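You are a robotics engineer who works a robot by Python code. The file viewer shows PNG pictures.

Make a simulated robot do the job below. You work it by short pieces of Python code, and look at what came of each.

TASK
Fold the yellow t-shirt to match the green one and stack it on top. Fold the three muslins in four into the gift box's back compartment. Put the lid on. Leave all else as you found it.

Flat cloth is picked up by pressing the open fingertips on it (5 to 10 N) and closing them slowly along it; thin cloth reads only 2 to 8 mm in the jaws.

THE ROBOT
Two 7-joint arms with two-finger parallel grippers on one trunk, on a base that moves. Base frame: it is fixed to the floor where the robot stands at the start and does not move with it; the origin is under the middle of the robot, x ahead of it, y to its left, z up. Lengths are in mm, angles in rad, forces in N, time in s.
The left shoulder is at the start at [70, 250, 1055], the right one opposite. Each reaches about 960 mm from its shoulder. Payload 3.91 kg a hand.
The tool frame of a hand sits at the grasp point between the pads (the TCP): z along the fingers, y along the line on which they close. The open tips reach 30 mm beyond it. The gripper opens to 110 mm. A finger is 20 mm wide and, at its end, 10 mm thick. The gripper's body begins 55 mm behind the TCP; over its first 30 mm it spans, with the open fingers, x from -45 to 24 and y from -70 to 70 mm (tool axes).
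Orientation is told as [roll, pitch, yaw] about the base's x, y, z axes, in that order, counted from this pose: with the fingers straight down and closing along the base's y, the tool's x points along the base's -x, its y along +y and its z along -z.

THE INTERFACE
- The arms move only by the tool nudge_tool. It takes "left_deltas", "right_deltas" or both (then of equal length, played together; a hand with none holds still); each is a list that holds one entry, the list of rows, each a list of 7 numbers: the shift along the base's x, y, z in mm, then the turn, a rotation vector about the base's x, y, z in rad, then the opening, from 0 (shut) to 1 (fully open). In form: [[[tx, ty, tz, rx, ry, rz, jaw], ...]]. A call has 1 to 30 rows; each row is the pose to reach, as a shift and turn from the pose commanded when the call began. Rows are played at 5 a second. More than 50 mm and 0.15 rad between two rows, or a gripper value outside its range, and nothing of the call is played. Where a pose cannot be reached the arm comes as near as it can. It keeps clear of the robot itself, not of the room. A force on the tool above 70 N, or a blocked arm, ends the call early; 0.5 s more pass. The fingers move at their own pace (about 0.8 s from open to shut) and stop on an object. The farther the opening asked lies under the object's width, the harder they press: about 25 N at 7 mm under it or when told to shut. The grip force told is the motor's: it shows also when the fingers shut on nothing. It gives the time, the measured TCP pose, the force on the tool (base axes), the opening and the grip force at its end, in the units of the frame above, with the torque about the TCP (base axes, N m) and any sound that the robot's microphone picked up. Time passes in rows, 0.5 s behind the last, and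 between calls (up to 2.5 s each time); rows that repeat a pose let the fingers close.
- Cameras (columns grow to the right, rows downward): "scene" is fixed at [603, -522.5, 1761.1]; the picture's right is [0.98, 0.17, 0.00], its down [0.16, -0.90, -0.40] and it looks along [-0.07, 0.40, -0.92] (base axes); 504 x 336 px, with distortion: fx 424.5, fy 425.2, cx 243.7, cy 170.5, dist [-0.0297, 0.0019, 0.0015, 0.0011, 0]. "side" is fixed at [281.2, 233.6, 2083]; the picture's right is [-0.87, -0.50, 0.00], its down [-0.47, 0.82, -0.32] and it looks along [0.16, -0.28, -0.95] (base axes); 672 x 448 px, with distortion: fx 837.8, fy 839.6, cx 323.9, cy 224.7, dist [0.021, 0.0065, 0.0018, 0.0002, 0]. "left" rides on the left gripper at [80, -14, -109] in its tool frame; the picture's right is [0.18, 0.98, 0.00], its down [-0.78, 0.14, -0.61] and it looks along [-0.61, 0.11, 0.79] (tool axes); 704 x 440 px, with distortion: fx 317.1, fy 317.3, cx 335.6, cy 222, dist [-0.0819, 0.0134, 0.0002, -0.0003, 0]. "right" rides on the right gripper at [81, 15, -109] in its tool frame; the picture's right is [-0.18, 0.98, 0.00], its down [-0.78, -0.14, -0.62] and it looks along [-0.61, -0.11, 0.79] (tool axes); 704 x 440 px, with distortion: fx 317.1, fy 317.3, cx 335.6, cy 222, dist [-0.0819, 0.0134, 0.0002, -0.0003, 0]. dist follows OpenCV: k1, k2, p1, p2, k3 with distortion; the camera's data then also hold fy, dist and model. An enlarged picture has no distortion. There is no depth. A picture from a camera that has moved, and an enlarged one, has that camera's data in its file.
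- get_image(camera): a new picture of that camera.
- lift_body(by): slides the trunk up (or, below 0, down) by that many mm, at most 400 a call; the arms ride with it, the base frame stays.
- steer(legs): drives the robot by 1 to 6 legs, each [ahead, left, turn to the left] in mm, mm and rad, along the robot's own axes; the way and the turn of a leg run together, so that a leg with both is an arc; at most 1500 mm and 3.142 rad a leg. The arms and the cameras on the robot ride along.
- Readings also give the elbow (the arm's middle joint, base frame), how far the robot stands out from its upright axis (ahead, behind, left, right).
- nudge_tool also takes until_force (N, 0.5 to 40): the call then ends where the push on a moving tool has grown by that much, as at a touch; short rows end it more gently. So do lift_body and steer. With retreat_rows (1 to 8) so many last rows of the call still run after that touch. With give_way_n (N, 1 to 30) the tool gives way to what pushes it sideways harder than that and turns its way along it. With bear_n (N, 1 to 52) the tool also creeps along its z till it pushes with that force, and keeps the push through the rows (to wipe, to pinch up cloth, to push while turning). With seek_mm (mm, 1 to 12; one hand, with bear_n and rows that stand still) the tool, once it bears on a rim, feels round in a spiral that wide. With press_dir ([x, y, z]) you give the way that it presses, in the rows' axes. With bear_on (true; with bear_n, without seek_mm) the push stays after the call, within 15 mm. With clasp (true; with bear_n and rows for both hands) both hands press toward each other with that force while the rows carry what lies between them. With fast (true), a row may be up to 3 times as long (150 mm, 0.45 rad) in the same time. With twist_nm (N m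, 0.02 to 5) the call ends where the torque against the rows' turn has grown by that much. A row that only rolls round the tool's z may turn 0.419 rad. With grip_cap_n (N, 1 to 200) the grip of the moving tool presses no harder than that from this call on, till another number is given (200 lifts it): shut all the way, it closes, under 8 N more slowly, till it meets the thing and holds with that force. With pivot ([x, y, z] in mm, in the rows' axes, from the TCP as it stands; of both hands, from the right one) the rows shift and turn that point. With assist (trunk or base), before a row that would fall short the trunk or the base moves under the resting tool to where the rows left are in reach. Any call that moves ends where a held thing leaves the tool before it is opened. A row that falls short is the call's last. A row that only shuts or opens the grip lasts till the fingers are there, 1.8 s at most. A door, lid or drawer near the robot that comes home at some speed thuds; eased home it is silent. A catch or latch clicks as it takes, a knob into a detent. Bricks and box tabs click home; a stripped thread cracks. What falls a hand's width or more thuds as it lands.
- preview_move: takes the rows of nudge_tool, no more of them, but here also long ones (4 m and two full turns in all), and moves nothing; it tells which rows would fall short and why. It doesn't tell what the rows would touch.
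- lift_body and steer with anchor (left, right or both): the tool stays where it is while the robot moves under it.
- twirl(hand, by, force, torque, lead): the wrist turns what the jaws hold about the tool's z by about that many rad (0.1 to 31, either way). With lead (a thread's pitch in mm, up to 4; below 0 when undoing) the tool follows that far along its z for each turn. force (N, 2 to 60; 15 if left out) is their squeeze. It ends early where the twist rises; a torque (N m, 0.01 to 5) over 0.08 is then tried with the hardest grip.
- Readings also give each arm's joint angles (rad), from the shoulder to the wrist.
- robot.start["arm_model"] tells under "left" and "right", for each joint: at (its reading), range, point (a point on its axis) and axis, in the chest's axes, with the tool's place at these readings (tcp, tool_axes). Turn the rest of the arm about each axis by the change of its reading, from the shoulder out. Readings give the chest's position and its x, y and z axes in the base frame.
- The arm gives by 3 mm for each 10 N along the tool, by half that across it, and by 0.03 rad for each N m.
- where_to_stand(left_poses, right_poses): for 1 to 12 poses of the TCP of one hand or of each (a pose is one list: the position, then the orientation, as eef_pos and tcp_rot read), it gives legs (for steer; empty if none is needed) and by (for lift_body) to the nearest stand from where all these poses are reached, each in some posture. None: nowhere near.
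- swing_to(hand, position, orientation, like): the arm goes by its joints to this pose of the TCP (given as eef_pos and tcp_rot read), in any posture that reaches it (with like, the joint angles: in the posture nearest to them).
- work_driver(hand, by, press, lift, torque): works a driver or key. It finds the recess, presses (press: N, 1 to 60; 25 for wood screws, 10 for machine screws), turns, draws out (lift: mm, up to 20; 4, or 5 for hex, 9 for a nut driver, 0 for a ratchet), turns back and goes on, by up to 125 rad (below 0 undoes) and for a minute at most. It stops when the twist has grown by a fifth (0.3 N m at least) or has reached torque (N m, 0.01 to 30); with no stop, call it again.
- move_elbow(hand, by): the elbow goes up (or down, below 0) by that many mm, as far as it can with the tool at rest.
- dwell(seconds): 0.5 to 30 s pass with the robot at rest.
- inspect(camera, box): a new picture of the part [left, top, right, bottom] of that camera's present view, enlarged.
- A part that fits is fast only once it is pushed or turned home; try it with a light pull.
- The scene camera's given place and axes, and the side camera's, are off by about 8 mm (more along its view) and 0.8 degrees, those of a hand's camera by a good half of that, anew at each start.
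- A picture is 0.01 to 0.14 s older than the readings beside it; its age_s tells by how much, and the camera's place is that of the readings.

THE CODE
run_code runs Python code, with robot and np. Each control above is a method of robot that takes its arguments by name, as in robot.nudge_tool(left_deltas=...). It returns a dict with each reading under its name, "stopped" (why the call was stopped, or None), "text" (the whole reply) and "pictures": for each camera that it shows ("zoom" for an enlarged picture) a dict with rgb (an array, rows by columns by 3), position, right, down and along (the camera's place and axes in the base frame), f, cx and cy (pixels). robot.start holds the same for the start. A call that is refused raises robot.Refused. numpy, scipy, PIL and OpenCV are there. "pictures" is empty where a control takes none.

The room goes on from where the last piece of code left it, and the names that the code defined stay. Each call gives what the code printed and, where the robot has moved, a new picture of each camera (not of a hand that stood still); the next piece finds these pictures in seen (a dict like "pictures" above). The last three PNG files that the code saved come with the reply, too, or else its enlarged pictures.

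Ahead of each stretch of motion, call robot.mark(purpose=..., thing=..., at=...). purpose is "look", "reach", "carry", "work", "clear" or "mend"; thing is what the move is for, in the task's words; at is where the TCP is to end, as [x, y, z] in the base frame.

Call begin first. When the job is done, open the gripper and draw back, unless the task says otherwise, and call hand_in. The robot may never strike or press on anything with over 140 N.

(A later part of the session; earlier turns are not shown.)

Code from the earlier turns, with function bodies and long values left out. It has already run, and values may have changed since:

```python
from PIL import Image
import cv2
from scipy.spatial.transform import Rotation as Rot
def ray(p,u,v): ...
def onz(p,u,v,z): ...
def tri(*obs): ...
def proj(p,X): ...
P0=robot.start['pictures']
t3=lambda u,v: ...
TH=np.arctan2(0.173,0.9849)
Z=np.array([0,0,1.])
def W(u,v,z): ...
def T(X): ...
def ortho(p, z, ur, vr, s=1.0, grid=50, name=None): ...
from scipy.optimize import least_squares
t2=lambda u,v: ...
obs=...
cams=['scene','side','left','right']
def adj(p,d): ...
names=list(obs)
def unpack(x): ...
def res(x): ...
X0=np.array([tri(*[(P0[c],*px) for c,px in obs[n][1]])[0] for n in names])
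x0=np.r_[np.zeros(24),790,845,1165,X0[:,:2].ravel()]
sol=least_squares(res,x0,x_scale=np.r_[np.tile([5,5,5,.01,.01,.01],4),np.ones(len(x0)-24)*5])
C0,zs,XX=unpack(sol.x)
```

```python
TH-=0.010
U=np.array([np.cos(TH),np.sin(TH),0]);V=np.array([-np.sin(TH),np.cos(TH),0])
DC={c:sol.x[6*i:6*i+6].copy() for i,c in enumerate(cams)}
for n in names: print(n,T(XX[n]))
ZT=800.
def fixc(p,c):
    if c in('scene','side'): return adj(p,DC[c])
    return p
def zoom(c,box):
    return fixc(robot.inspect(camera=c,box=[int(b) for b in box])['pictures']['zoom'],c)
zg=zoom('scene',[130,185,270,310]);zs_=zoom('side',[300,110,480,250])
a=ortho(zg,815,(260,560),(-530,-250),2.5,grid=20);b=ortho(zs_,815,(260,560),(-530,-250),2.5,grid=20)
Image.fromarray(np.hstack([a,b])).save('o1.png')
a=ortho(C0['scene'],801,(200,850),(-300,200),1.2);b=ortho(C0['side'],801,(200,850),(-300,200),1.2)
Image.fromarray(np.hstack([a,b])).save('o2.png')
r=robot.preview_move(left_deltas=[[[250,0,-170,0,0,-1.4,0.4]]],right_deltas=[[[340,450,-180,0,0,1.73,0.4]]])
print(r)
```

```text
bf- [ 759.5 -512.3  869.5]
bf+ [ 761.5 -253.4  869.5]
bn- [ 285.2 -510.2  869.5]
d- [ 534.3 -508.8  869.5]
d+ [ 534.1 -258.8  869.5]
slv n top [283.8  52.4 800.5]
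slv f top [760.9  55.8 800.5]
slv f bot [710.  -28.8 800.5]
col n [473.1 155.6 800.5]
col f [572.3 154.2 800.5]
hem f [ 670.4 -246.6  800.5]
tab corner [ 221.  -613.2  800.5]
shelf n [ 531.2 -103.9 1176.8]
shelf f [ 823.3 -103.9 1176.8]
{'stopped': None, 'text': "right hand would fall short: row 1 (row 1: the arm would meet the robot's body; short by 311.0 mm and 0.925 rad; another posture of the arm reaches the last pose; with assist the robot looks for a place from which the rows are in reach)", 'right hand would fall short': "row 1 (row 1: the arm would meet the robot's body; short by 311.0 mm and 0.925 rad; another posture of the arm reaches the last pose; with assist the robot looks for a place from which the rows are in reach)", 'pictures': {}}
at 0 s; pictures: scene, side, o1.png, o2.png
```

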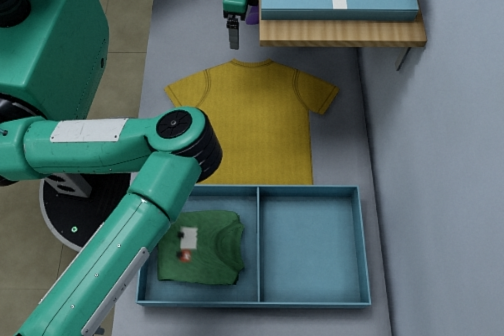

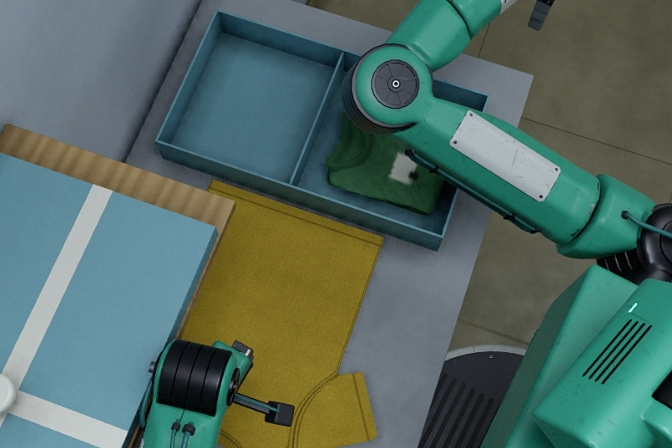

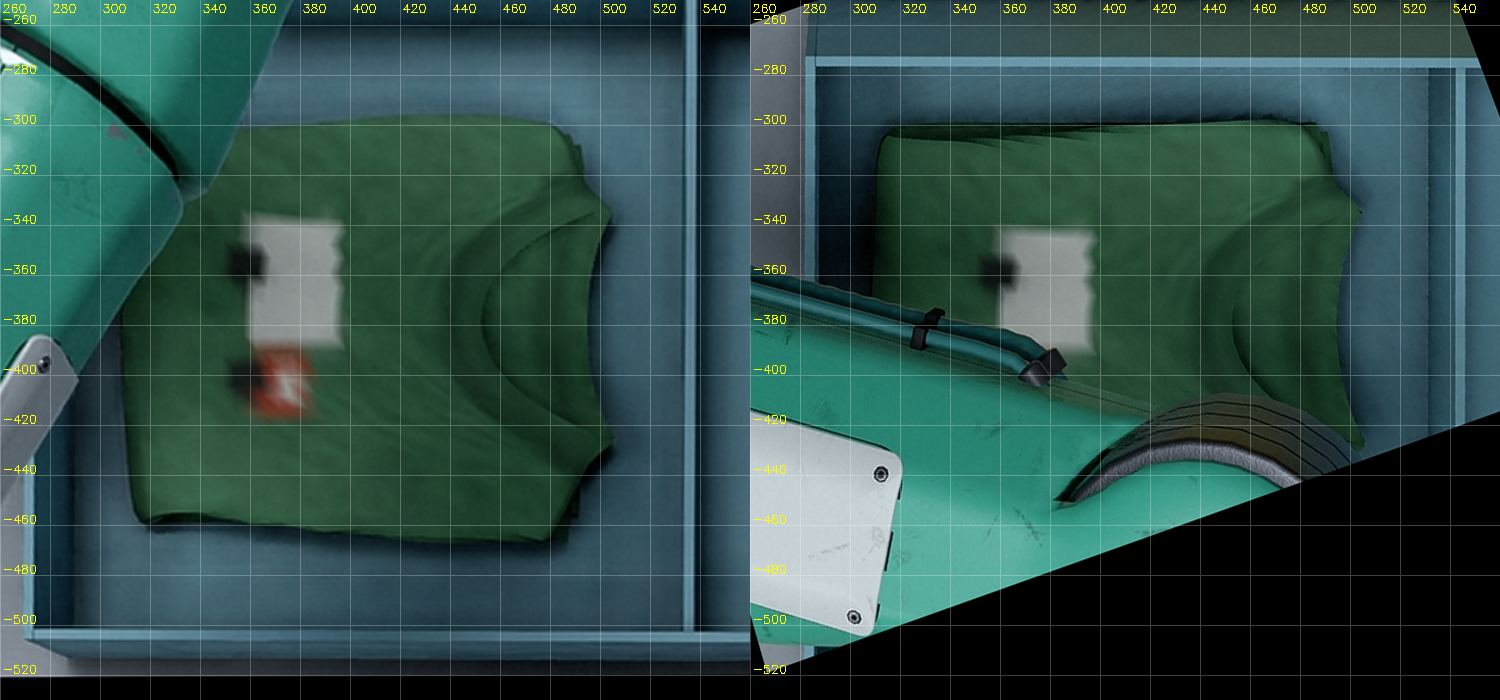

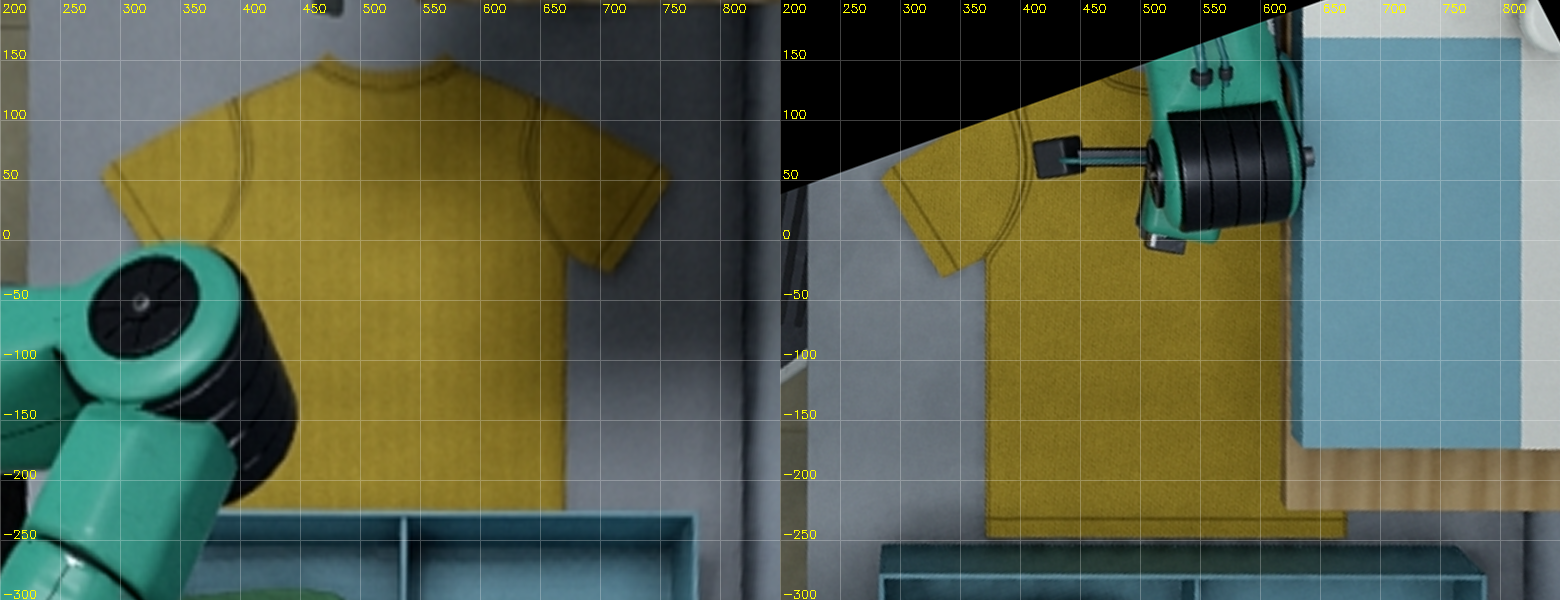

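```python
np.set_printoptions(precision=2,suppress=True,linewidth=170)
AM=robot.start['arm_model']
RD=np.diag([-1.,1,-1])
last=dict(robot.start)
def chest(st=None):
    st=st or last
    return np.array(st['chest position']),np.array(st['chest axes']).T
def fk(h,q,ch=None):
    m=AM[h];R=np.eye(3);t=np.zeros(3);P=[];A=[]
    for i in range(7):
        p=np.array(m['point'][i]);a=np.array(m['axis'][i]);a=a/np.linalg.norm(a)
        P.append(R@p+t);A.append(R@a)
        Ri=Rot.from_rotvec(a*(q[i]-m['at'][i])).as_matrix()
        t=R@(p-Ri@p)+t;R=R@Ri
    tcp=R@np.array(m['tcp'])+t;Rt=R@np.array(m['tool_axes']).T
    cp,cR=ch if ch is not None else chest()
    return cR@tcp+cp,cR@Rt,np.array(P)@cR.T+cp,np.array(A)@cR.T
def rpy2R(r): return Rot.from_euler('xyz',r).as_matrix()@RD
def R2rpy(R): return Rot.from_matrix(R@RD.T).as_euler('xyz')
def ik(h,p,R,q0,ch=None,it=60,ez=None):
    q=np.array(q0,float);rg=np.array(AM[h]['range'])
    for _ in range(it):
        t,Rt,P,A=fk(h,q,ch)
        e=np.r_[(p-t)/300,Rot.from_matrix(R@Rt.T).as_rotvec()]
        J=np.vstack([np.cross(A,t-P).T/300,A.T])
        if ez is not None:
            Je=np.cross(A,P[3]-P)[:,2]/300;Je[3:]=0
            J=np.vstack([J,.3*Je]);e=np.r_[e,.3*(ez-P[3][2])/300]
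        if np.linalg.norm(e)<1e-4:break
        dq=J.T@np.linalg.solve(J@J.T+1e-4*np.eye(len(e)),e)
        dq*=min(1,.3/np.abs(dq).max())
        q=np.clip(q+dq,rg[:,0]+.02,rg[:,1]-.02)
    t,Rt,P,A=fk(h,q,ch)
    return q,np.linalg.norm(p-t)+300*np.linalg.norm(Rot.from_matrix(R@Rt.T).as_rotvec())
def ori(yaw=0,lean=0,ldir=0):
    # yaw (deg) in table frame; lean (deg): fingers point toward table direction ldir (deg from +u)
    R=Rot.from_euler('z',TH+np.radians(yaw)).as_matrix()@RD
    d=np.cos(np.radians(ldir))*U+np.sin(np.radians(ldir))*V
    return Rot.from_rotvec(np.cross(d,Z)*np.radians(lean)).as_matrix()@R
print(ori(0,30,0)[:,2])
for h in('left','right'):
    t,Rt,P,A=fk(h,last[h+'_joint angles']);print(h,t,last[h+'_eef_pos'],P[3],last[h+'_elbow'])
def boxd(X,lo,hi):
    d=np.maximum(np.maximum(lo-X,X-hi),0);return np.linalg.norm(d,axis=-1)
OBS={'shelf':(np.array([528,-107,1156.]),np.array([830,620,1260.])),'wall':(np.array([820,-2000,0.]),np.array([1500,2000,3000.])),
 'box':(np.array([283,-513,800.]),np.array([763,-252,871.])),'table':(np.array([218,-615,770.]),np.array([830,900,800.]))}
TM=np.array([U,V,Z])
def spheres(h,q,ch=None):
    t,Rt,P,A=fk(h,q,ch);S=[]
    for a in np.linspace(0,1,8): S.append((*(P[1]+(P[3]-P[1])*a),70))
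    for a in np.linspace(0,1,10): S.append((*(P[3]+(P[5]-P[3])*a),70-20*min(1,a*2)))
    for zz in(-160,-130,-100): S.append((*(t+Rt@[0,0,zz]),45))
    for y in(-55,-25,0,25,55):
        for x in(-28,8): S.append((*(t+Rt@[x,y,-72]),17))
    S.append((*(t+Rt@[85,-14 if h=='left' else 14,-115]),25))
    return np.array(S)
def clear(h,q,ch=None):
    S=spheres(h,q,ch);X=S[:,:3]@TM.T
    return {k:int((boxd(X,*b)-S[:,3]).min()) for k,b in OBS.items()}
ql=np.array(last['left_joint angles']);qr=np.array(last['right_joint angles'])
print(clear('left',ql),clear('right',qr))
for dz in(0,-100):
  ch=(chest()[0]+[0,0,dz],chest()[1])
  for h,p,R in[('left',W(738,35,830),ori(-90)),('left',W(470,35,840),ori(-90,30,0)),('left',W(305,35,830),ori(-90)),('right',W(655,-232,830),ori(90)),('right',W(388,-232,830),ori(90))]:
    q,e=ik(h,p,R,ql,ch);print(dz,h,T(p),q,round(e,1),T(fk(h,q,ch)[2][3]),clear(h,q,ch))
```

```text
[ 0.49  0.08 -0.87]
left [ 463.45  178.62 1014.69] [467.2, 179.2, 1012.8] [ 344.07  526.52 1149.13] [344.1, 527.2, 1148.9]
right [ 343.67 -583.3  1027.36] [347.2, -583.3, 1025.9] [ 453.27 -232.17 1170.11] [453.1, -232.1, 1170.2]
{'shelf': -7, 'wall': 280, 'box': 348, 'table': 205} {'shelf': 159, 'wall': 340, 'box': 180, 'table': 228}
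0 left [738.  35. 830.] [ 1.55  0.42 -1.63  1.19  1.58 -1.5  -0.64] 0.0 [ 501.46  318.93 1046.11] {'shelf': 43, 'wall': 10, 'box': 243, 'table': 84}
0 left [470.  35. 840.] [ 1.68  0.58 -1.85  2.35  0.99 -1.55  0.42] 0.0 [ 481.97  379.83 1087.62] {'shelf': 12, 'wall': 268, 'box': 242, 'table': 57}
0 left [305.  35. 830.] [ 1.56  0.51 -1.7   2.49  1.46 -1.5   0.59] 5.6 [ 492.6   353.17 1048.98] {'shelf': 42, 'wall': 257, 'box': 242, 'table': 84}
0 right [ 655. -232.  830.] [ 1.55  0.44 -1.63  1.34  1.57 -1.5  -0.83] 0.0 [ 369.67 -467.34 1045.42] {'shelf': 134, 'wall': 93, 'box': 16, 'table': 84}
0 right [ 388. -232.  830.] [ 1.54  0.82 -1.65  2.27  1.49 -1.51 -0.28] 0.0 [ 265.19 -580.82 1045.35] {'shelf': 181, 'wall': 360, 'box': 16, 'table': 84}
-100 left [738.  35. 830.] [ 1.67  0.42 -1.57  1.18  1.64 -1.65 -0.65] 0.0 [500.17 317.58 991.15] {'shelf': 85, 'wall': 9, 'box': 243, 'table': 84}
-100 left [470.  35. 840.] [ 1.83  0.61 -1.66  2.35  1.26 -1.63  0.32] 0.0 [ 468.94  391.74 1038.67] {'shelf': 61, 'wall': 281, 'box': 242, 'table': 57}
-100 left [305.  35. 830.] [ 1.74  0.52 -1.47  2.49  1.81 -1.57  0.56] 0.0 [ 485.97  358.26 1016.93] {'shelf': 75, 'wall': 264, 'box': 243, 'table': 84}
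-100 right [ 655. -232.  830.] [ 1.66  0.43 -1.55  1.33  1.64 -1.65 -0.83] 0.0 [ 369.   -465.88  989.02] {'shelf': 134, 'wall': 93, 'box': 16, 'table': 84}
-100 right [ 388. -232.  830.] [ 1.67  0.82 -1.48  2.26  1.73 -1.65 -0.29] 0.0 [ 264.65 -579.89  985.77] {'shelf': 181, 'wall': 360, 'box': 16, 'table': 84}
at 0 s; pictures: none, as the robot has not moved
```

```python
def chest_at(u,v,z,head=None):
    R=Rot.from_euler('z',TH if head is None else head).as_matrix()
    return W(u,v,z)+R@[7.5,2.3,0],R@np.array(robot.start['chest axes']).T
ch=chest_at(-5,-60,1054.6)
for tgt,yaw in[((600,-300,1040),90),((540,-400,1050),60),((500,-450,1050),30)]:
    q,e=ik('right',W(*tgt),ori(yaw),ql,ch);print(tgt,q,e)
    for a in np.linspace(0,1,9):
        qq=qr+(q-qr)*a;t,Rt,P,A=fk('right',qq,ch);print('  ',T(t).round(),Rt[:,2],T(P[3]).round(),clear('right',qq,ch))
ch=chest_at(-5,-60,955)
for h,p,R in[('left',W(738,35,830),ori(-90)),('left',W(470,35,840),ori(-90,30,0)),('left',W(305,35,830),ori(-90)),('right',W(655,-232,830),ori(90)),('right',W(388,-232,830),ori(90)),('left',W(490,-325,860),ori(-90)),('left',W(590,120,830),ori(0)),('right',W(455,120,830),ori(0))]:
    q,e=ik(h,p,R,ql,ch);print(h,T(p),q,round(e,1),T(fk(h,q,ch)[2][3]),clear(h,q,ch))
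```

```text
(600, -300, 1040) [ 1.79  0.75 -1.44  1.62  1.75 -1.85 -0.66] 8.013515539411491e-05
   [ 342. -641. 1027.] [ 0.01 -0.   -1.  ] [ 452. -290. 1170.] {'shelf': 128, 'wall': 298, 'box': 168, 'table': 217}
   [ 255. -753. 1188.] [-0.07 -0.68 -0.73] [ 451. -330. 1173.] {'shelf': 165, 'wall': 299, 'box': 170, 'table': 217}
   [ 167. -740. 1405.] [-0.32 -0.95 -0.06] [ 446. -367. 1175.] {'shelf': 202, 'wall': 303, 'box': 171, 'table': 218}
   [ 138. -589. 1597.] [-0.51 -0.61  0.61] [ 439. -403. 1173.] {'shelf': 238, 'wall': 310, 'box': 171, 'table': 218}
   [ 210. -366. 1679.] [-0.43  0.12  0.9 ] [ 430. -437. 1169.] {'shelf': 274, 'wall': 319, 'box': 170, 'table': 218}
   [ 361. -176. 1614.] [-0.08  0.77  0.63] [ 419. -470. 1162.] {'shelf': 257, 'wall': 331, 'box': 168, 'table': 217}
   [ 520. -102. 1433.] [ 0.27  0.96 -0.04] [ 405. -503. 1152.] {'shelf': 127, 'wall': 266, 'box': 166, 'table': 217}
   [ 610. -160. 1213.] [ 0.33  0.61 -0.72] [ 387. -535. 1139.] {'shelf': 44, 'wall': 173, 'box': 163, 'table': 215}
   [ 600. -300. 1040.] [ 0.  0. -1.] [ 365. -567. 1125.] {'shelf': 143, 'wall': 148, 'box': 158, 'table': 212}
(540, -400, 1050) [ 1.85  1.02 -1.44  1.79  1.8  -1.89 -0.24] 0.041083963090951296
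   [ 342. -641. 1027.] [ 0.01 -0.   -1.  ] [ 452. -290. 1170.] {'shelf': 128, 'wall': 298, 'box': 168, 'table': 217}
   [ 233. -757. 1182.] [-0.09 -0.68 -0.73] [ 449. -343. 1176.] {'shelf': 179, 'wall': 301, 'box': 171, 'table': 218}
   [ 118. -744. 1392.] [-0.4  -0.91 -0.09] [ 440. -394. 1178.] {'shelf': 230, 'wall': 310, 'box': 173, 'table': 219}
   [  74. -593. 1577.] [-0.62 -0.54  0.57] [ 426. -442. 1177.] {'shelf': 279, 'wall': 324, 'box': 174, 'table': 219}
   [ 151. -380. 1659.] [-0.49  0.19  0.85] [ 407. -487. 1173.] {'shelf': 322, 'wall': 342, 'box': 174, 'table': 219}
   [ 319. -216. 1601.] [-0.04  0.8   0.6 ] [ 384. -529. 1164.] {'shelf': 297, 'wall': 366, 'box': 174, 'table': 220}
   [ 490. -176. 1429.] [ 0.39  0.92 -0.05] [ 356. -569. 1152.] {'shelf': 192, 'wall': 303, 'box': 173, 'table': 219}
   [ 574. -259. 1218.] [ 0.43  0.55 -0.72] [ 323. -606. 1137.] {'shelf': 123, 'wall': 213, 'box': 170, 'table': 218}
   [ 540. -400. 1050.] [ 0. -0. -1.] [ 284. -639. 1119.] {'shelf': 227, 'wall': 201, 'box': 168, 'table': 216}
(500, -450, 1050) [ 1.89  1.18 -1.47  1.87  1.82 -1.91  0.22] 0.0035837713914745033
   [ 342. -641. 1027.] [ 0.01 -0.   -1.  ] [ 452. -290. 1170.] {'shelf': 128, 'wall': 298, 'box': 168, 'table': 217}
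   [ 220. -759. 1181.] [-0.1  -0.67 -0.74] [ 447. -351. 1178.] {'shelf': 186, 'wall': 302, 'box': 172, 'table': 218}
   [  90. -743. 1386.] [-0.44 -0.89 -0.1 ] [ 435. -409. 1182.] {'shelf': 245, 'wall': 315, 'box': 175, 'table': 219}
   [  39. -588. 1566.] [-0.68 -0.5   0.54] [ 416. -463. 1181.] {'shelf': 300, 'wall': 334, 'box': 176, 'table': 220}
   [ 119. -379. 1647.] [-0.51  0.24  0.83] [ 390. -513. 1176.] {'shelf': 346, 'wall': 359, 'box': 178, 'table': 221}
   [ 298. -231. 1591.] [-0.    0.82  0.58] [ 359. -560. 1167.] {'shelf': 327, 'wall': 390, 'box': 178, 'table': 221}
   [ 474. -214. 1424.] [ 0.46  0.89 -0.06] [ 322. -602. 1152.] {'shelf': 228, 'wall': 326, 'box': 179, 'table': 221}
   [ 550. -311. 1216.] [ 0.48  0.5  -0.72] [ 279. -639. 1134.] {'shelf': 166, 'wall': 244, 'box': 177, 'table': 221}
   [ 500. -450. 1050.] [ 0. -0. -1.] [ 230. -670. 1111.] {'shelf': 268, 'wall': 251, 'box': 178, 'table': 220}
left [738.  35. 830.] [ 1.66  0.26 -1.56  1.03  1.63 -1.64 -0.8 ] 0.0 [458.38 276.44 991.8 ] {'shelf': 85, 'wall': 10, 'box': 243, 'table': 84}
left [470.  35. 840.] [ 1.81  0.61 -1.65  2.31  1.23 -1.56  0.15] 0.0 [ 399.78  403.54 1033.04] {'shelf': 107, 'wall': 321, 'box': 242, 'table': 57}
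left [305.  35. 830.] [ 1.72  0.56 -1.46  2.47  1.8  -1.59  0.35] 0.0 [ 413.13  389.17 1009.02] {'shelf': 116, 'wall': 336, 'box': 243, 'table': 84}
right [ 655. -232.  830.] [ 1.67  0.58 -1.55  1.49  1.64 -1.65 -0.66] 0.0 [ 412.36 -510.5   988.45] {'shelf': 134, 'wall': 93, 'box': 16, 'table': 84}
right [ 388. -232.  830.] [ 1.69  0.86 -1.48  2.35  1.75 -1.64 -0.07] 0.0 [ 341.91 -598.49  988.97] {'shelf': 181, 'wall': 360, 'box': 16, 'table': 84}
left [ 490. -325.  860.] [ 1.75 -0.34 -1.51  1.12  1.72 -1.64 -0.1 ] 0.0 [ 433.03   39.9  1020.95] {'shelf': 89, 'wall': 257, 'box': 43, 'table': 109}
left [590. 120. 830.] [ 1.73  0.68 -1.62  1.73  1.7  -1.6   1.04] 0.0 [ 387.19  429.72 1005.05] {'shelf': 85, 'wall': 179, 'box': 301, 'table': 84}
right [455. 120. 830.] [ 1.79 -0.09 -1.62  1.54  1.79 -1.5   1.63] 0.0 [ 455.76 -250.04 1040.08] {'shelf': 87, 'wall': 294, 'box': 60, 'table': 84}
at 0 s; pictures: none, as the robot has not moved
```

```python
print(T(onz(C0['right'],*t2(210,335),80)),T(onz(C0['right'],*t2(230,245),0)))
def upd(r,show=True):
    global last
    last={**last,**{k:v for k,v in r.items() if k!='pictures'}}
    if show: stat(r)
    return r
def cur(h): return np.array(last[h+'_eef_pos'],float),rpy2R(last[h+'_tcp_rot'])
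def stat(r=None):
    if r is not None and r.get('stopped'): print('STOPPED',r['stopped'])
    if r is not None:
        for l in r['text'].split('\n'):
            if not l.startswith(('left_','right_','t:','trunk travel','robot x','stands out','chest ')): print('  >',l)
    for h in('left','right'):
        p,R=cur(h);q=np.array(last[h+'_joint angles'])
        print(h[0].upper(),'uvz',T(p).round(1),'z',(TM@R[:,2]).round(2),'x',(TM@R[:,0]).round(2),'F',TM@np.array(last[h+'_ft_force']),'op',last[h+'_opening'],'g',last[h+'_gripper_force'],'\n   q',q,'elb',T(last[h+'_elbow']).round(),clear(h,q))
    print('chest',T(last['chest position']).round(),'t',last['t'])
tg=W(-25,-110,0);b=last['robot x, y, heading']
robot.mark(purpose='reach',thing='yellow t-shirt',at=W(440,70,1013).tolist())
r=upd(robot.steer(legs=[[float(tg[0]-b[0]),float(tg[1]-b[1]),float(TH)]]))
print(last['robot x, y, heading'],TH)
```

```text
[  399.62 -1632.22    80.  ] [  279.87 -1528.37     0.  ]
L uvz [ 455.5   65.6 1013.1] z [ 0.   -0.01 -1.  ] x [-1.  0. -0.] F [ 0.08 -0.11  0.2 ] op 109.8 g 0.1 
   q [ 1.9   0.81 -1.53  2.08  1.9  -1.7   1.29] elb [ 334.  414. 1149.] {'shelf': 27, 'wall': 319, 'box': 323, 'table': 223}
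R uvz [ 332.8 -696.  1026. ] z [ 0. -0. -1.] x [-1.    0.01 -0.  ] F [0.  0.  0.1] op 109.8 g 0.0 
   q [ 1.85 -0.09  1.35  1.97  1.22  1.68  1.22] elb [ 440. -345. 1170.] {'shelf': 184, 'wall': 310, 'box': 171, 'table': 221}
chest [  -8. -111. 1055.] t 1.6
[9.9, -110.2, 0.161] 0.1638785621740031
at 2 s; pictures: scene, right, left, side
```

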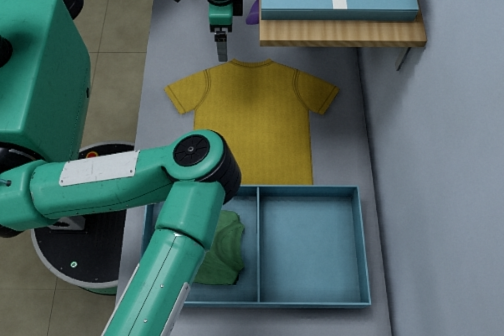

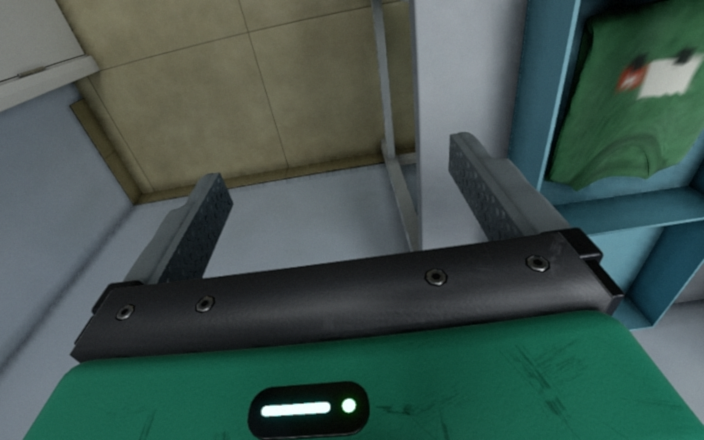

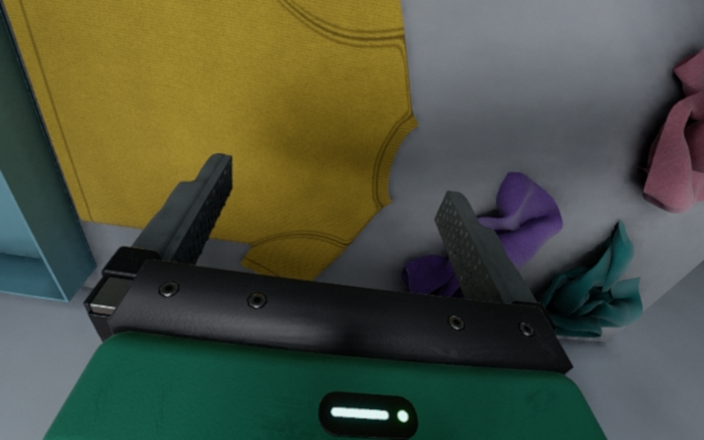

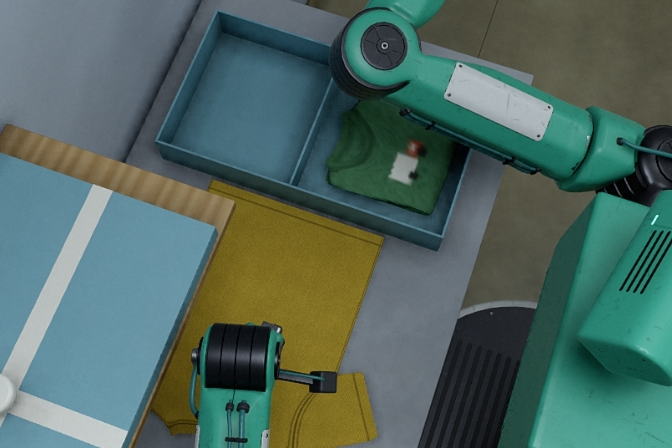

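```python
P1=dict(seen)
p=W(520,-440,1070);R=ori(60)
q,e=ik('right',p,R,ql);print(q,e)
robot.mark(purpose='reach',thing='yellow t-shirt',at=p.tolist())
try:
    r=upd(robot.swing_to(hand='right',position=p.tolist(),orientation=R2rpy(R).tolist(),like=q.tolist()))
except robot.Refused as ex: print('refused',ex)
```

```text
[ 1.87  1.   -1.42  1.79  1.83 -1.92 -0.19] 0.0027944157773687733
refused it found no way there; nothing moved
at 2 s; pictures: scene, side
```

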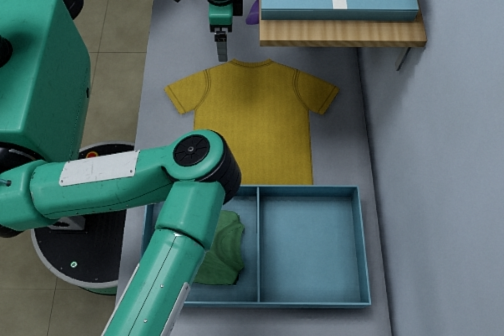

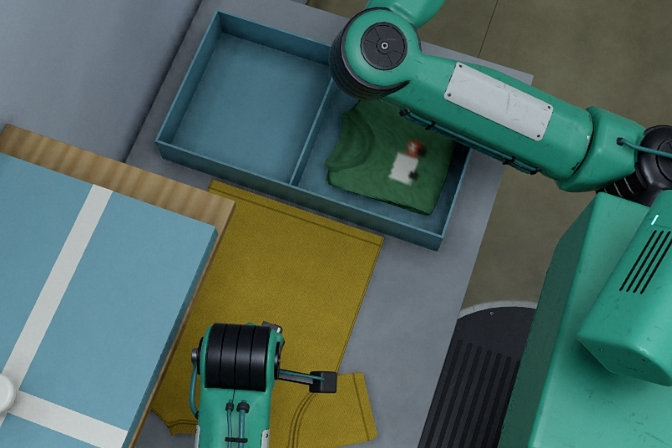

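```python
from scipy.optimize import minimize
qr=np.array(last['right_joint angles']);qg=q.copy();rg=np.array(AM['right']['range'])
def seg(qa,qb,n=9):
    Ts=[];cl=1e9;body=1e9
    for a in np.linspace(0,1,n):
        qq=qa+(qb-qa)*a;S=spheres('right',qq);X=S[:,:3]@TM.T
        Ts.append(fk('right',qq)[0])
        cl=min(cl,min((boxd(X,*b)-S[:,3]).min() for b in OBS.values()))
        body=min(body,(boxd(X[6:],np.array([-170,-290,500.]),np.array([160,70,1400.]))-S[6:,3]).min())
    Ts=np.array(Ts);d=Ts[-1]-Ts[0];s=np.clip((Ts-Ts[0])@d/(d@d),0,1)
    dev=np.linalg.norm(Ts-Ts[0]-s[:,None]*d,axis=1).max()
    return np.linalg.norm(np.diff(Ts,axis=0),axis=1).sum(),dev,min(Ts[0,2],Ts[-1,2])-Ts[:,2].min(),cl,body
def cost(x):
    c=0
    for a,b in((qr,x),(x,qg)):
        L,dev,sink,cl,body=seg(a,b,7)
        c+=L+5*max(0,dev-150)+10*max(0,sink-20)+10*max(0,70-cl)+10*max(0,50-body)+60*np.linalg.norm(b-a)
    return c
o=minimize(cost,(qr+qg)/2,method='Powell',bounds=[(a+.1,b-.1) for a,b in rg],options=dict(maxfev=700,xtol=.03,ftol=.01))
qm=o.x;print(qm,seg(qr,qm),seg(qm,qg))
t,Rt,P,A=fk('right',qm);print(T(t),TM@Rt[:,2],T(P[3]))
```

```text
[ 1.39  1.46  0.11  0.88  2.53 -1.06  0.33] (np.float64(803.0900354871487), np.float64(147.4908919368701), np.float64(0.0), np.float64(138.67998521963693), np.float64(162.45842984267506)) (np.float64(803.4218608456395), np.float64(147.58108683229662), np.float64(0.0), np.float64(176.40031312710903), np.float64(291.3759346114213))
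[ 245.94 -958.54 1486.69] [0.53 0.28 0.8 ] [ 100.71 -759.44 1066.75]
at 2 s; pictures: none, as the robot has not moved
```

```python
import time
t0=time.time();rng=np.random.default_rng(0);cand=[]
while time.time()-t0<20:
    x=rng.uniform([0,-.3,-1.2,.3,-1,-1.2,-1],[2.2,1.5,1.2,2.4,2.8,1.2,1.5])
    t=T(fk('right',x)[0])
    if np.linalg.norm(t-[430,-570,1050])<560 and t[2]>1000: cand.append((cost(x),x))
cand.sort(key=lambda c:c[0]);print(len(cand))
for c,x in cand[:2]:
    o=minimize(cost,x,method='Nelder-Mead',options=dict(maxfev=350))
    t,Rt,P,A=fk('right',o.x);print(round(c),round(o.fun),o.x,np.array(seg(qr,o.x)),np.array(seg(o.x,qg)),T(t),TM@Rt[:,2],T(P[3]))
    cand.append((o.fun,o.x))
```

```text
3196
2008 1758 [ 0.85  1.23  0.47  0.82  2.69 -1.49 -0.01] [735.75 148.81   0.    65.81 162.46] [619.07 111.66   0.   145.52 291.38] [ 379.54 -921.26 1299.19] [0.43 0.59 0.68] [ 162.24 -741.41  984.51]
2169 1780 [ 0.81  1.29  0.14  0.88  3.24 -1.28  0.27] [764.4  151.89   0.    69.09 162.46] [601.52  97.34   0.   148.72 291.38] [ 412.28 -912.85 1323.79] [0.31 0.47 0.83] [ 146.15 -747.27  994.86]
at 2 s; pictures: none, as the robot has not moved
```

```python
cand.sort(key=lambda c:c[0]);qm=cand[0][1]
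t,Rt,_,_=fk('right',qm)
robot.mark(purpose='reach',thing='yellow t-shirt',at=p.tolist())
try:
    r=upd(robot.swing_to(hand='right',position=t.tolist(),orientation=R2rpy(Rt).tolist(),like=qm.tolist()))
    r=upd(robot.swing_to(hand='right',position=p.tolist(),orientation=R2rpy(R).tolist(),like=qg.tolist()))
except robot.Refused as ex: print('refused',ex)
```

```text
L uvz [ 455.3   65.3 1013.3] z [ 0.   -0.01 -1.  ] x [-1.  0. -0.] F [0.36 0.35 0.2 ] op 109.8 g 0.0 
   q [ 1.9   0.81 -1.53  2.08  1.9  -1.7   1.29] elb [ 333.  415. 1149.] {'shelf': 27, 'wall': 319, 'box': 323, 'table': 224}
R uvz [ 378.9 -921.6 1299.4] z [0.44 0.59 0.68] x [-0.32  0.81 -0.49] F [-1.43  0.54 -0.5 ] op 109.8 g 0.1 
   q [ 0.08  1.9  -0.47  0.83  1.25  1.76  2.52] elb [  63. -742. 1178.] {'shelf': 476, 'wall': 404, 'box': 222, 'table': 232}
chest [ -10. -112. 1055.] t 7.7
L uvz [ 455.5   65.8 1013.1] z [ 0.   -0.01 -1.  ] x [-1.  0. -0.] F [ 0.02  0.1  -0.3 ] op 109.8 g 0.0 
   q [ 1.9   0.81 -1.53  2.08  1.9  -1.7   1.29] elb [ 333.  414. 1150.] {'shelf': 27, 'wall': 319, 'box': 323, 'table': 224}
R uvz [ 519.4 -440.2 1069.8] z [ 0. -0. -1.] x [-0.5  -0.86  0.  ] F [0.  0.  0.1] op 109.8 g 0.0 
   q [ 1.83  1.   -1.36  1.81  1.82 -1.95 -0.18] elb [ 280. -688. 1120.] {'shelf': 267, 'wall': 225, 'box': 174, 'table': 220}
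chest [  -9. -111. 1055.] t 14.1
at 14 s; pictures: scene, right, side
```

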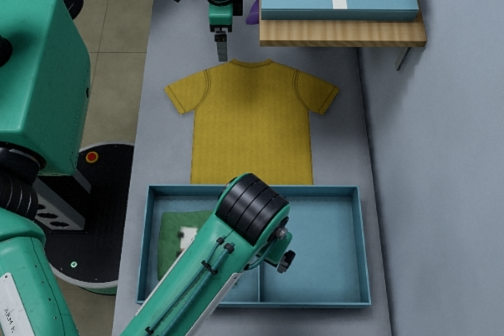

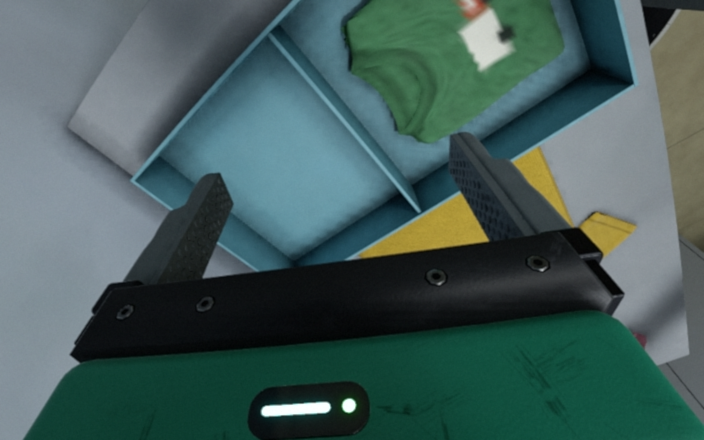

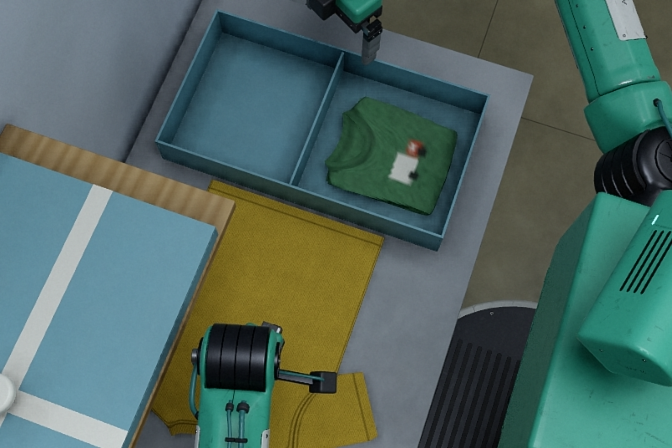

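```python
from scipy.interpolate import PchipInterpolator
from scipy.spatial.transform import Slerp
JAW={'left':110.,'right':110.}
def plan(ways,step=30,rstep=0.12,n=None,ease=True):
    # ways: {hand:[(pos,R,jaw_mm),...]} same number of waypoints for each hand
    K=len(next(iter(ways.values())));D=np.zeros(K);C={}
    for h,w in ways.items():
        p0,R0=cur(h);Ps=[p0];Rs=[R0];Js=[JAW[h]]
        for p,R,j in w: Ps.append(Ps[-1] if p is None else np.array(p,float));Rs.append(Rs[-1] if R is None else R);Js.append(Js[-1] if j is None else j)
        Ps=np.array(Ps);Rs=Rot.from_matrix(np.array(Rs));C[h]=(Ps,Rs,np.array(Js,float))
        D=np.maximum(D,np.maximum(np.linalg.norm(np.diff(Ps,axis=0),axis=1)/step,(Rs[1:]*Rs[:-1].inv()).magnitude()/rstep))
    s=np.r_[0,np.cumsum(np.maximum(D,.3))];N=n or int(np.ceil(s[-1]*(1.12 if ease else 1)))
    for _ in range(20):
        a=np.arange(1,N+1)/N
        if ease and N>4:
            w=np.minimum(1,np.minimum(np.arange(1,N+1),np.arange(N,0,-1))*.45);a=np.cumsum(w)/w.sum()
        a=np.clip(a*s[-1],0,s[-1]);out={};ok=True
        for h,(Ps,Rs,Js) in C.items():
            pp=PchipInterpolator(s,Ps@TM.T)(a)@TM;rr=Slerp(s,Rs)(a);jj=np.interp(a,s,Js)
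            out[h]=[(pp[i],rr[i].as_matrix(),jj[i]) for i in range(N)]
            al=np.vstack([Ps[:1],pp]);ra=Rot.concatenate([Rs[:1],rr])
            if np.linalg.norm(np.diff(al,axis=0),axis=1).max()>49 or (ra[1:]*ra[:-1].inv()).magnitude().max()>.147: ok=False
        if ok: break
        N+=1
    return out
def rows(pl):
    kw={}
    for h,w in pl.items():
        p0,R0=cur(h)
        kw[h+'_deltas']=[[[*map(float,p-p0),*map(float,Rot.from_matrix(R@R0.T).as_rotvec()),float(np.clip(j/110,0,1))] for p,R,j in w]]
    return kw
def check(pl,pv=True):
    SS={}
    for h,w in pl.items():
        q=np.array(last[h+'_joint angles']);m={};emax=0;SS[h]=[]
        for p,R,j in w:
            q,e=ik(h,p,R,q,it=15);emax=max(emax,e);SS[h].append(spheres(h,q))
            for k,v in clear(h,q).items(): m[k]=min(m.get(k,1e9),v)
        print(' chk',h,len(w),'rows',m,'err',round(emax,1),'q',q)
    n=len(next(iter(pl.values())))
    for h in('left','right'):
        if h not in SS: SS[h]=[spheres(h,np.array(last[h+'_joint angles']))]*n
    print(' arms apart',int(min((np.linalg.norm(a[:,None,:3]-b[None,:,:3],axis=2)-a[:,None,3]-b[None,:,3]).min() for a,b in zip(SS['left'],SS['right']))))
    if pv:
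        st=max(1,int(np.ceil(n/30)));t=robot.preview_move(**rows({h:w[::-1][::st][::-1] for h,w in pl.items()}))['text'];print(' pv:',t);return t
def play(pl,show=True,**kw):
    n=len(next(iter(pl.values())));k=int(np.ceil(n/30));m=int(np.ceil(n/k))
    for i in range(0,n,m):
        part={h:w[i:i+m] for h,w in pl.items()}
        r=upd(robot.nudge_tool(**rows(part),**kw),show=False)
        for h in pl: JAW[h]=part[h][-1][2]
        if r['stopped']: break
    if show or r['stopped']: stat(r)
    return r
def mark(pu,th,p): robot.mark(purpose=pu,thing=th,at=[float(x) for x in p])
mark('reach','yellow t-shirt',W(730,42,850))
upd(robot.lift_body(by=-110))
pl=plan({'left':[(W(530,58,862),ori(-35),80),(W(730,42,850),ori(-90),34)],
         'right':[(W(610,-290,935),ori(80),60),(W(647,-228,900),ori(90),34)]},step=35)
check(pl)
```

```text
L uvz [455.   65.6 903.1] z [ 0.   -0.01 -1.  ] x [-1.  0. -0.] F [-0.1   0.02 -0.2 ] op 109.8 g 0.2 
   q [ 1.9   0.81 -1.52  2.08  1.9  -1.7   1.29] elb [ 334.  414. 1039.] {'shelf': 48, 'wall': 320, 'box': 266, 'table': 120}
R uvz [ 519.7 -440.   960.7] z [ 0. -0. -1.] x [-0.5  -0.86  0.  ] F [ 0.2  -0.03 -0.1 ] op 109.8 g 0.1 
   q [ 1.83  1.   -1.36  1.8   1.82 -1.95 -0.18] elb [ 280. -687. 1010.] {'shelf': 283, 'wall': 226, 'box': 83, 'table': 115}
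chest [  -9. -111.  945.] t 16.0
 chk left 15 rows {'shelf': 45, 'wall': 17, 'box': 238, 'table': 96} err 0.0 q [ 1.7   0.37 -1.55  1.05  1.64 -1.69 -0.88]
 chk right 15 rows {'shelf': 87, 'wall': 100, 'box': 39, 'table': 100} err 0.0 q [ 1.72  0.43 -1.43  1.37  1.67 -1.8  -0.62]
 arms apart 181
 pv: every row is in reach
at 16 s; pictures: scene, right, left, side
```

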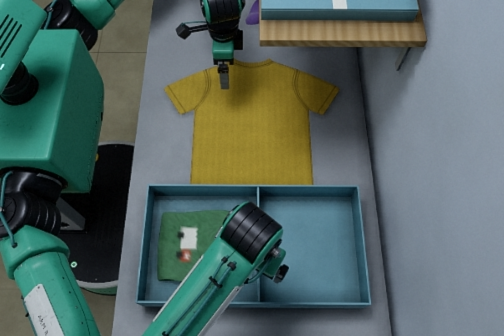

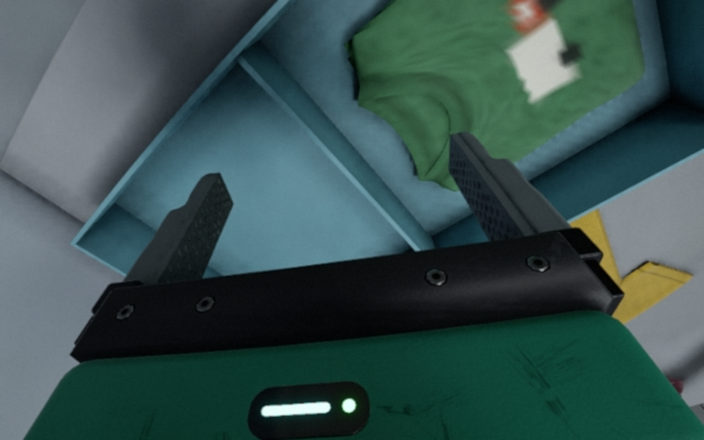

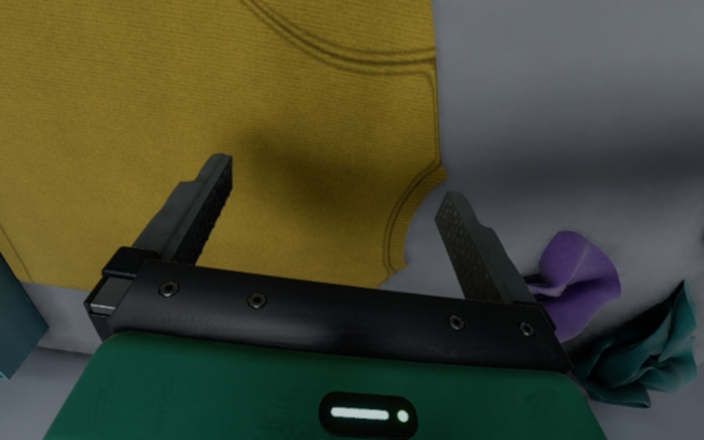

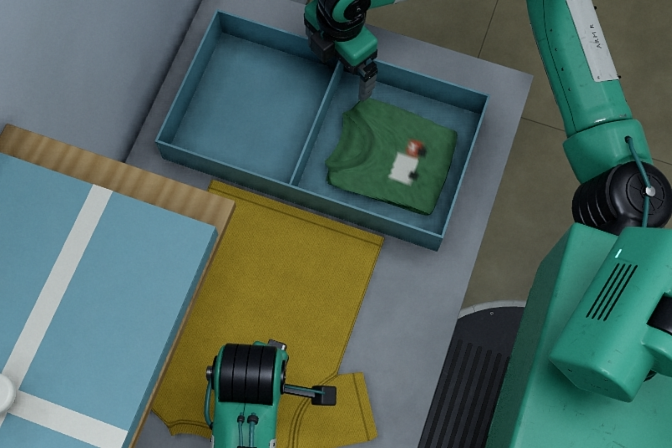

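```python
P2=dict(seen)
pl=plan({'left':[(W(530,58,865),ori(-35),80),(W(718,42,856),ori(-90),34)],
         'right':[(W(610,-290,938),ori(80),60),(W(647,-228,900),ori(90),34)]},step=35)
r=play(pl)
def tips(h,op=None):
    p,R=cur(h);op=last[h+'_opening'] if op is None else op
    return [np.array([p+R@[x,s*y,30] for x,y in((-10,op/2),(10,op/2),(10,op/2+10),(-10,op/2+10))]) for s in(-1,1)]
def big(c,pic=None,k=2,gam=.7,name=None,draw=()):
    pic=pic or fixc(seen[c],c)
    a=cv2.resize(pic['rgb'],None,fx=k,fy=k,interpolation=cv2.INTER_CUBIC);a=(255*(a/255.)**gam).astype('uint8')
    for poly in draw:
        px=((proj(pic,poly)+.5)*k-.5).round().astype(np.int32);cv2.polylines(a,[px],True,(255,0,0),1)
    Image.fromarray(a).save(name or c+'.png');return a
big('left',draw=tips('left'));big('right',draw=tips('right'))
a=ortho(seen['left'],802,(620,830),(-70,130),3,grid=20);b=ortho(fixc(seen['side'],'side'),802,(560,770),(-330,-130),3,grid=20)
Image.fromarray(np.hstack([a,b])).save('o1.png')
```

```text
> left joints allow a turn about the tool's z of: [2.094, -3.84]
  > right joints allow a turn about the tool's z of: [3.665, -2.269]
L uvz [717.6  42.3 856.4] z [-0. -0. -1.] x [ 0.  1. -0.] F [ 0.08 -0.11 -0.1 ] op 33.8 g 0.0 
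   q [ 1.71  0.41 -1.54  1.14  1.65 -1.7  -0.82] elb [431. 277. 999.] {'shelf': 57, 'wall': 34, 'box': 256, 'table': 97}
R uvz [ 647.2 -228.1  899.5] z [-0.01 -0.   -1.  ] x [-0. -1.  0.] F [-0.13 -0.18  0.2 ] op 33.8 g 0.0 
   q [ 1.8   0.44 -1.54  1.38  1.75 -1.74 -0.61] elb [ 417. -514. 1030.] {'shelf': 86, 'wall': 104, 'box': 53, 'table': 108}
chest [  -8. -111.  944.] t 20.1
at 20 s; pictures: scene, right, left, side, left.png, right.png, o1.png
```

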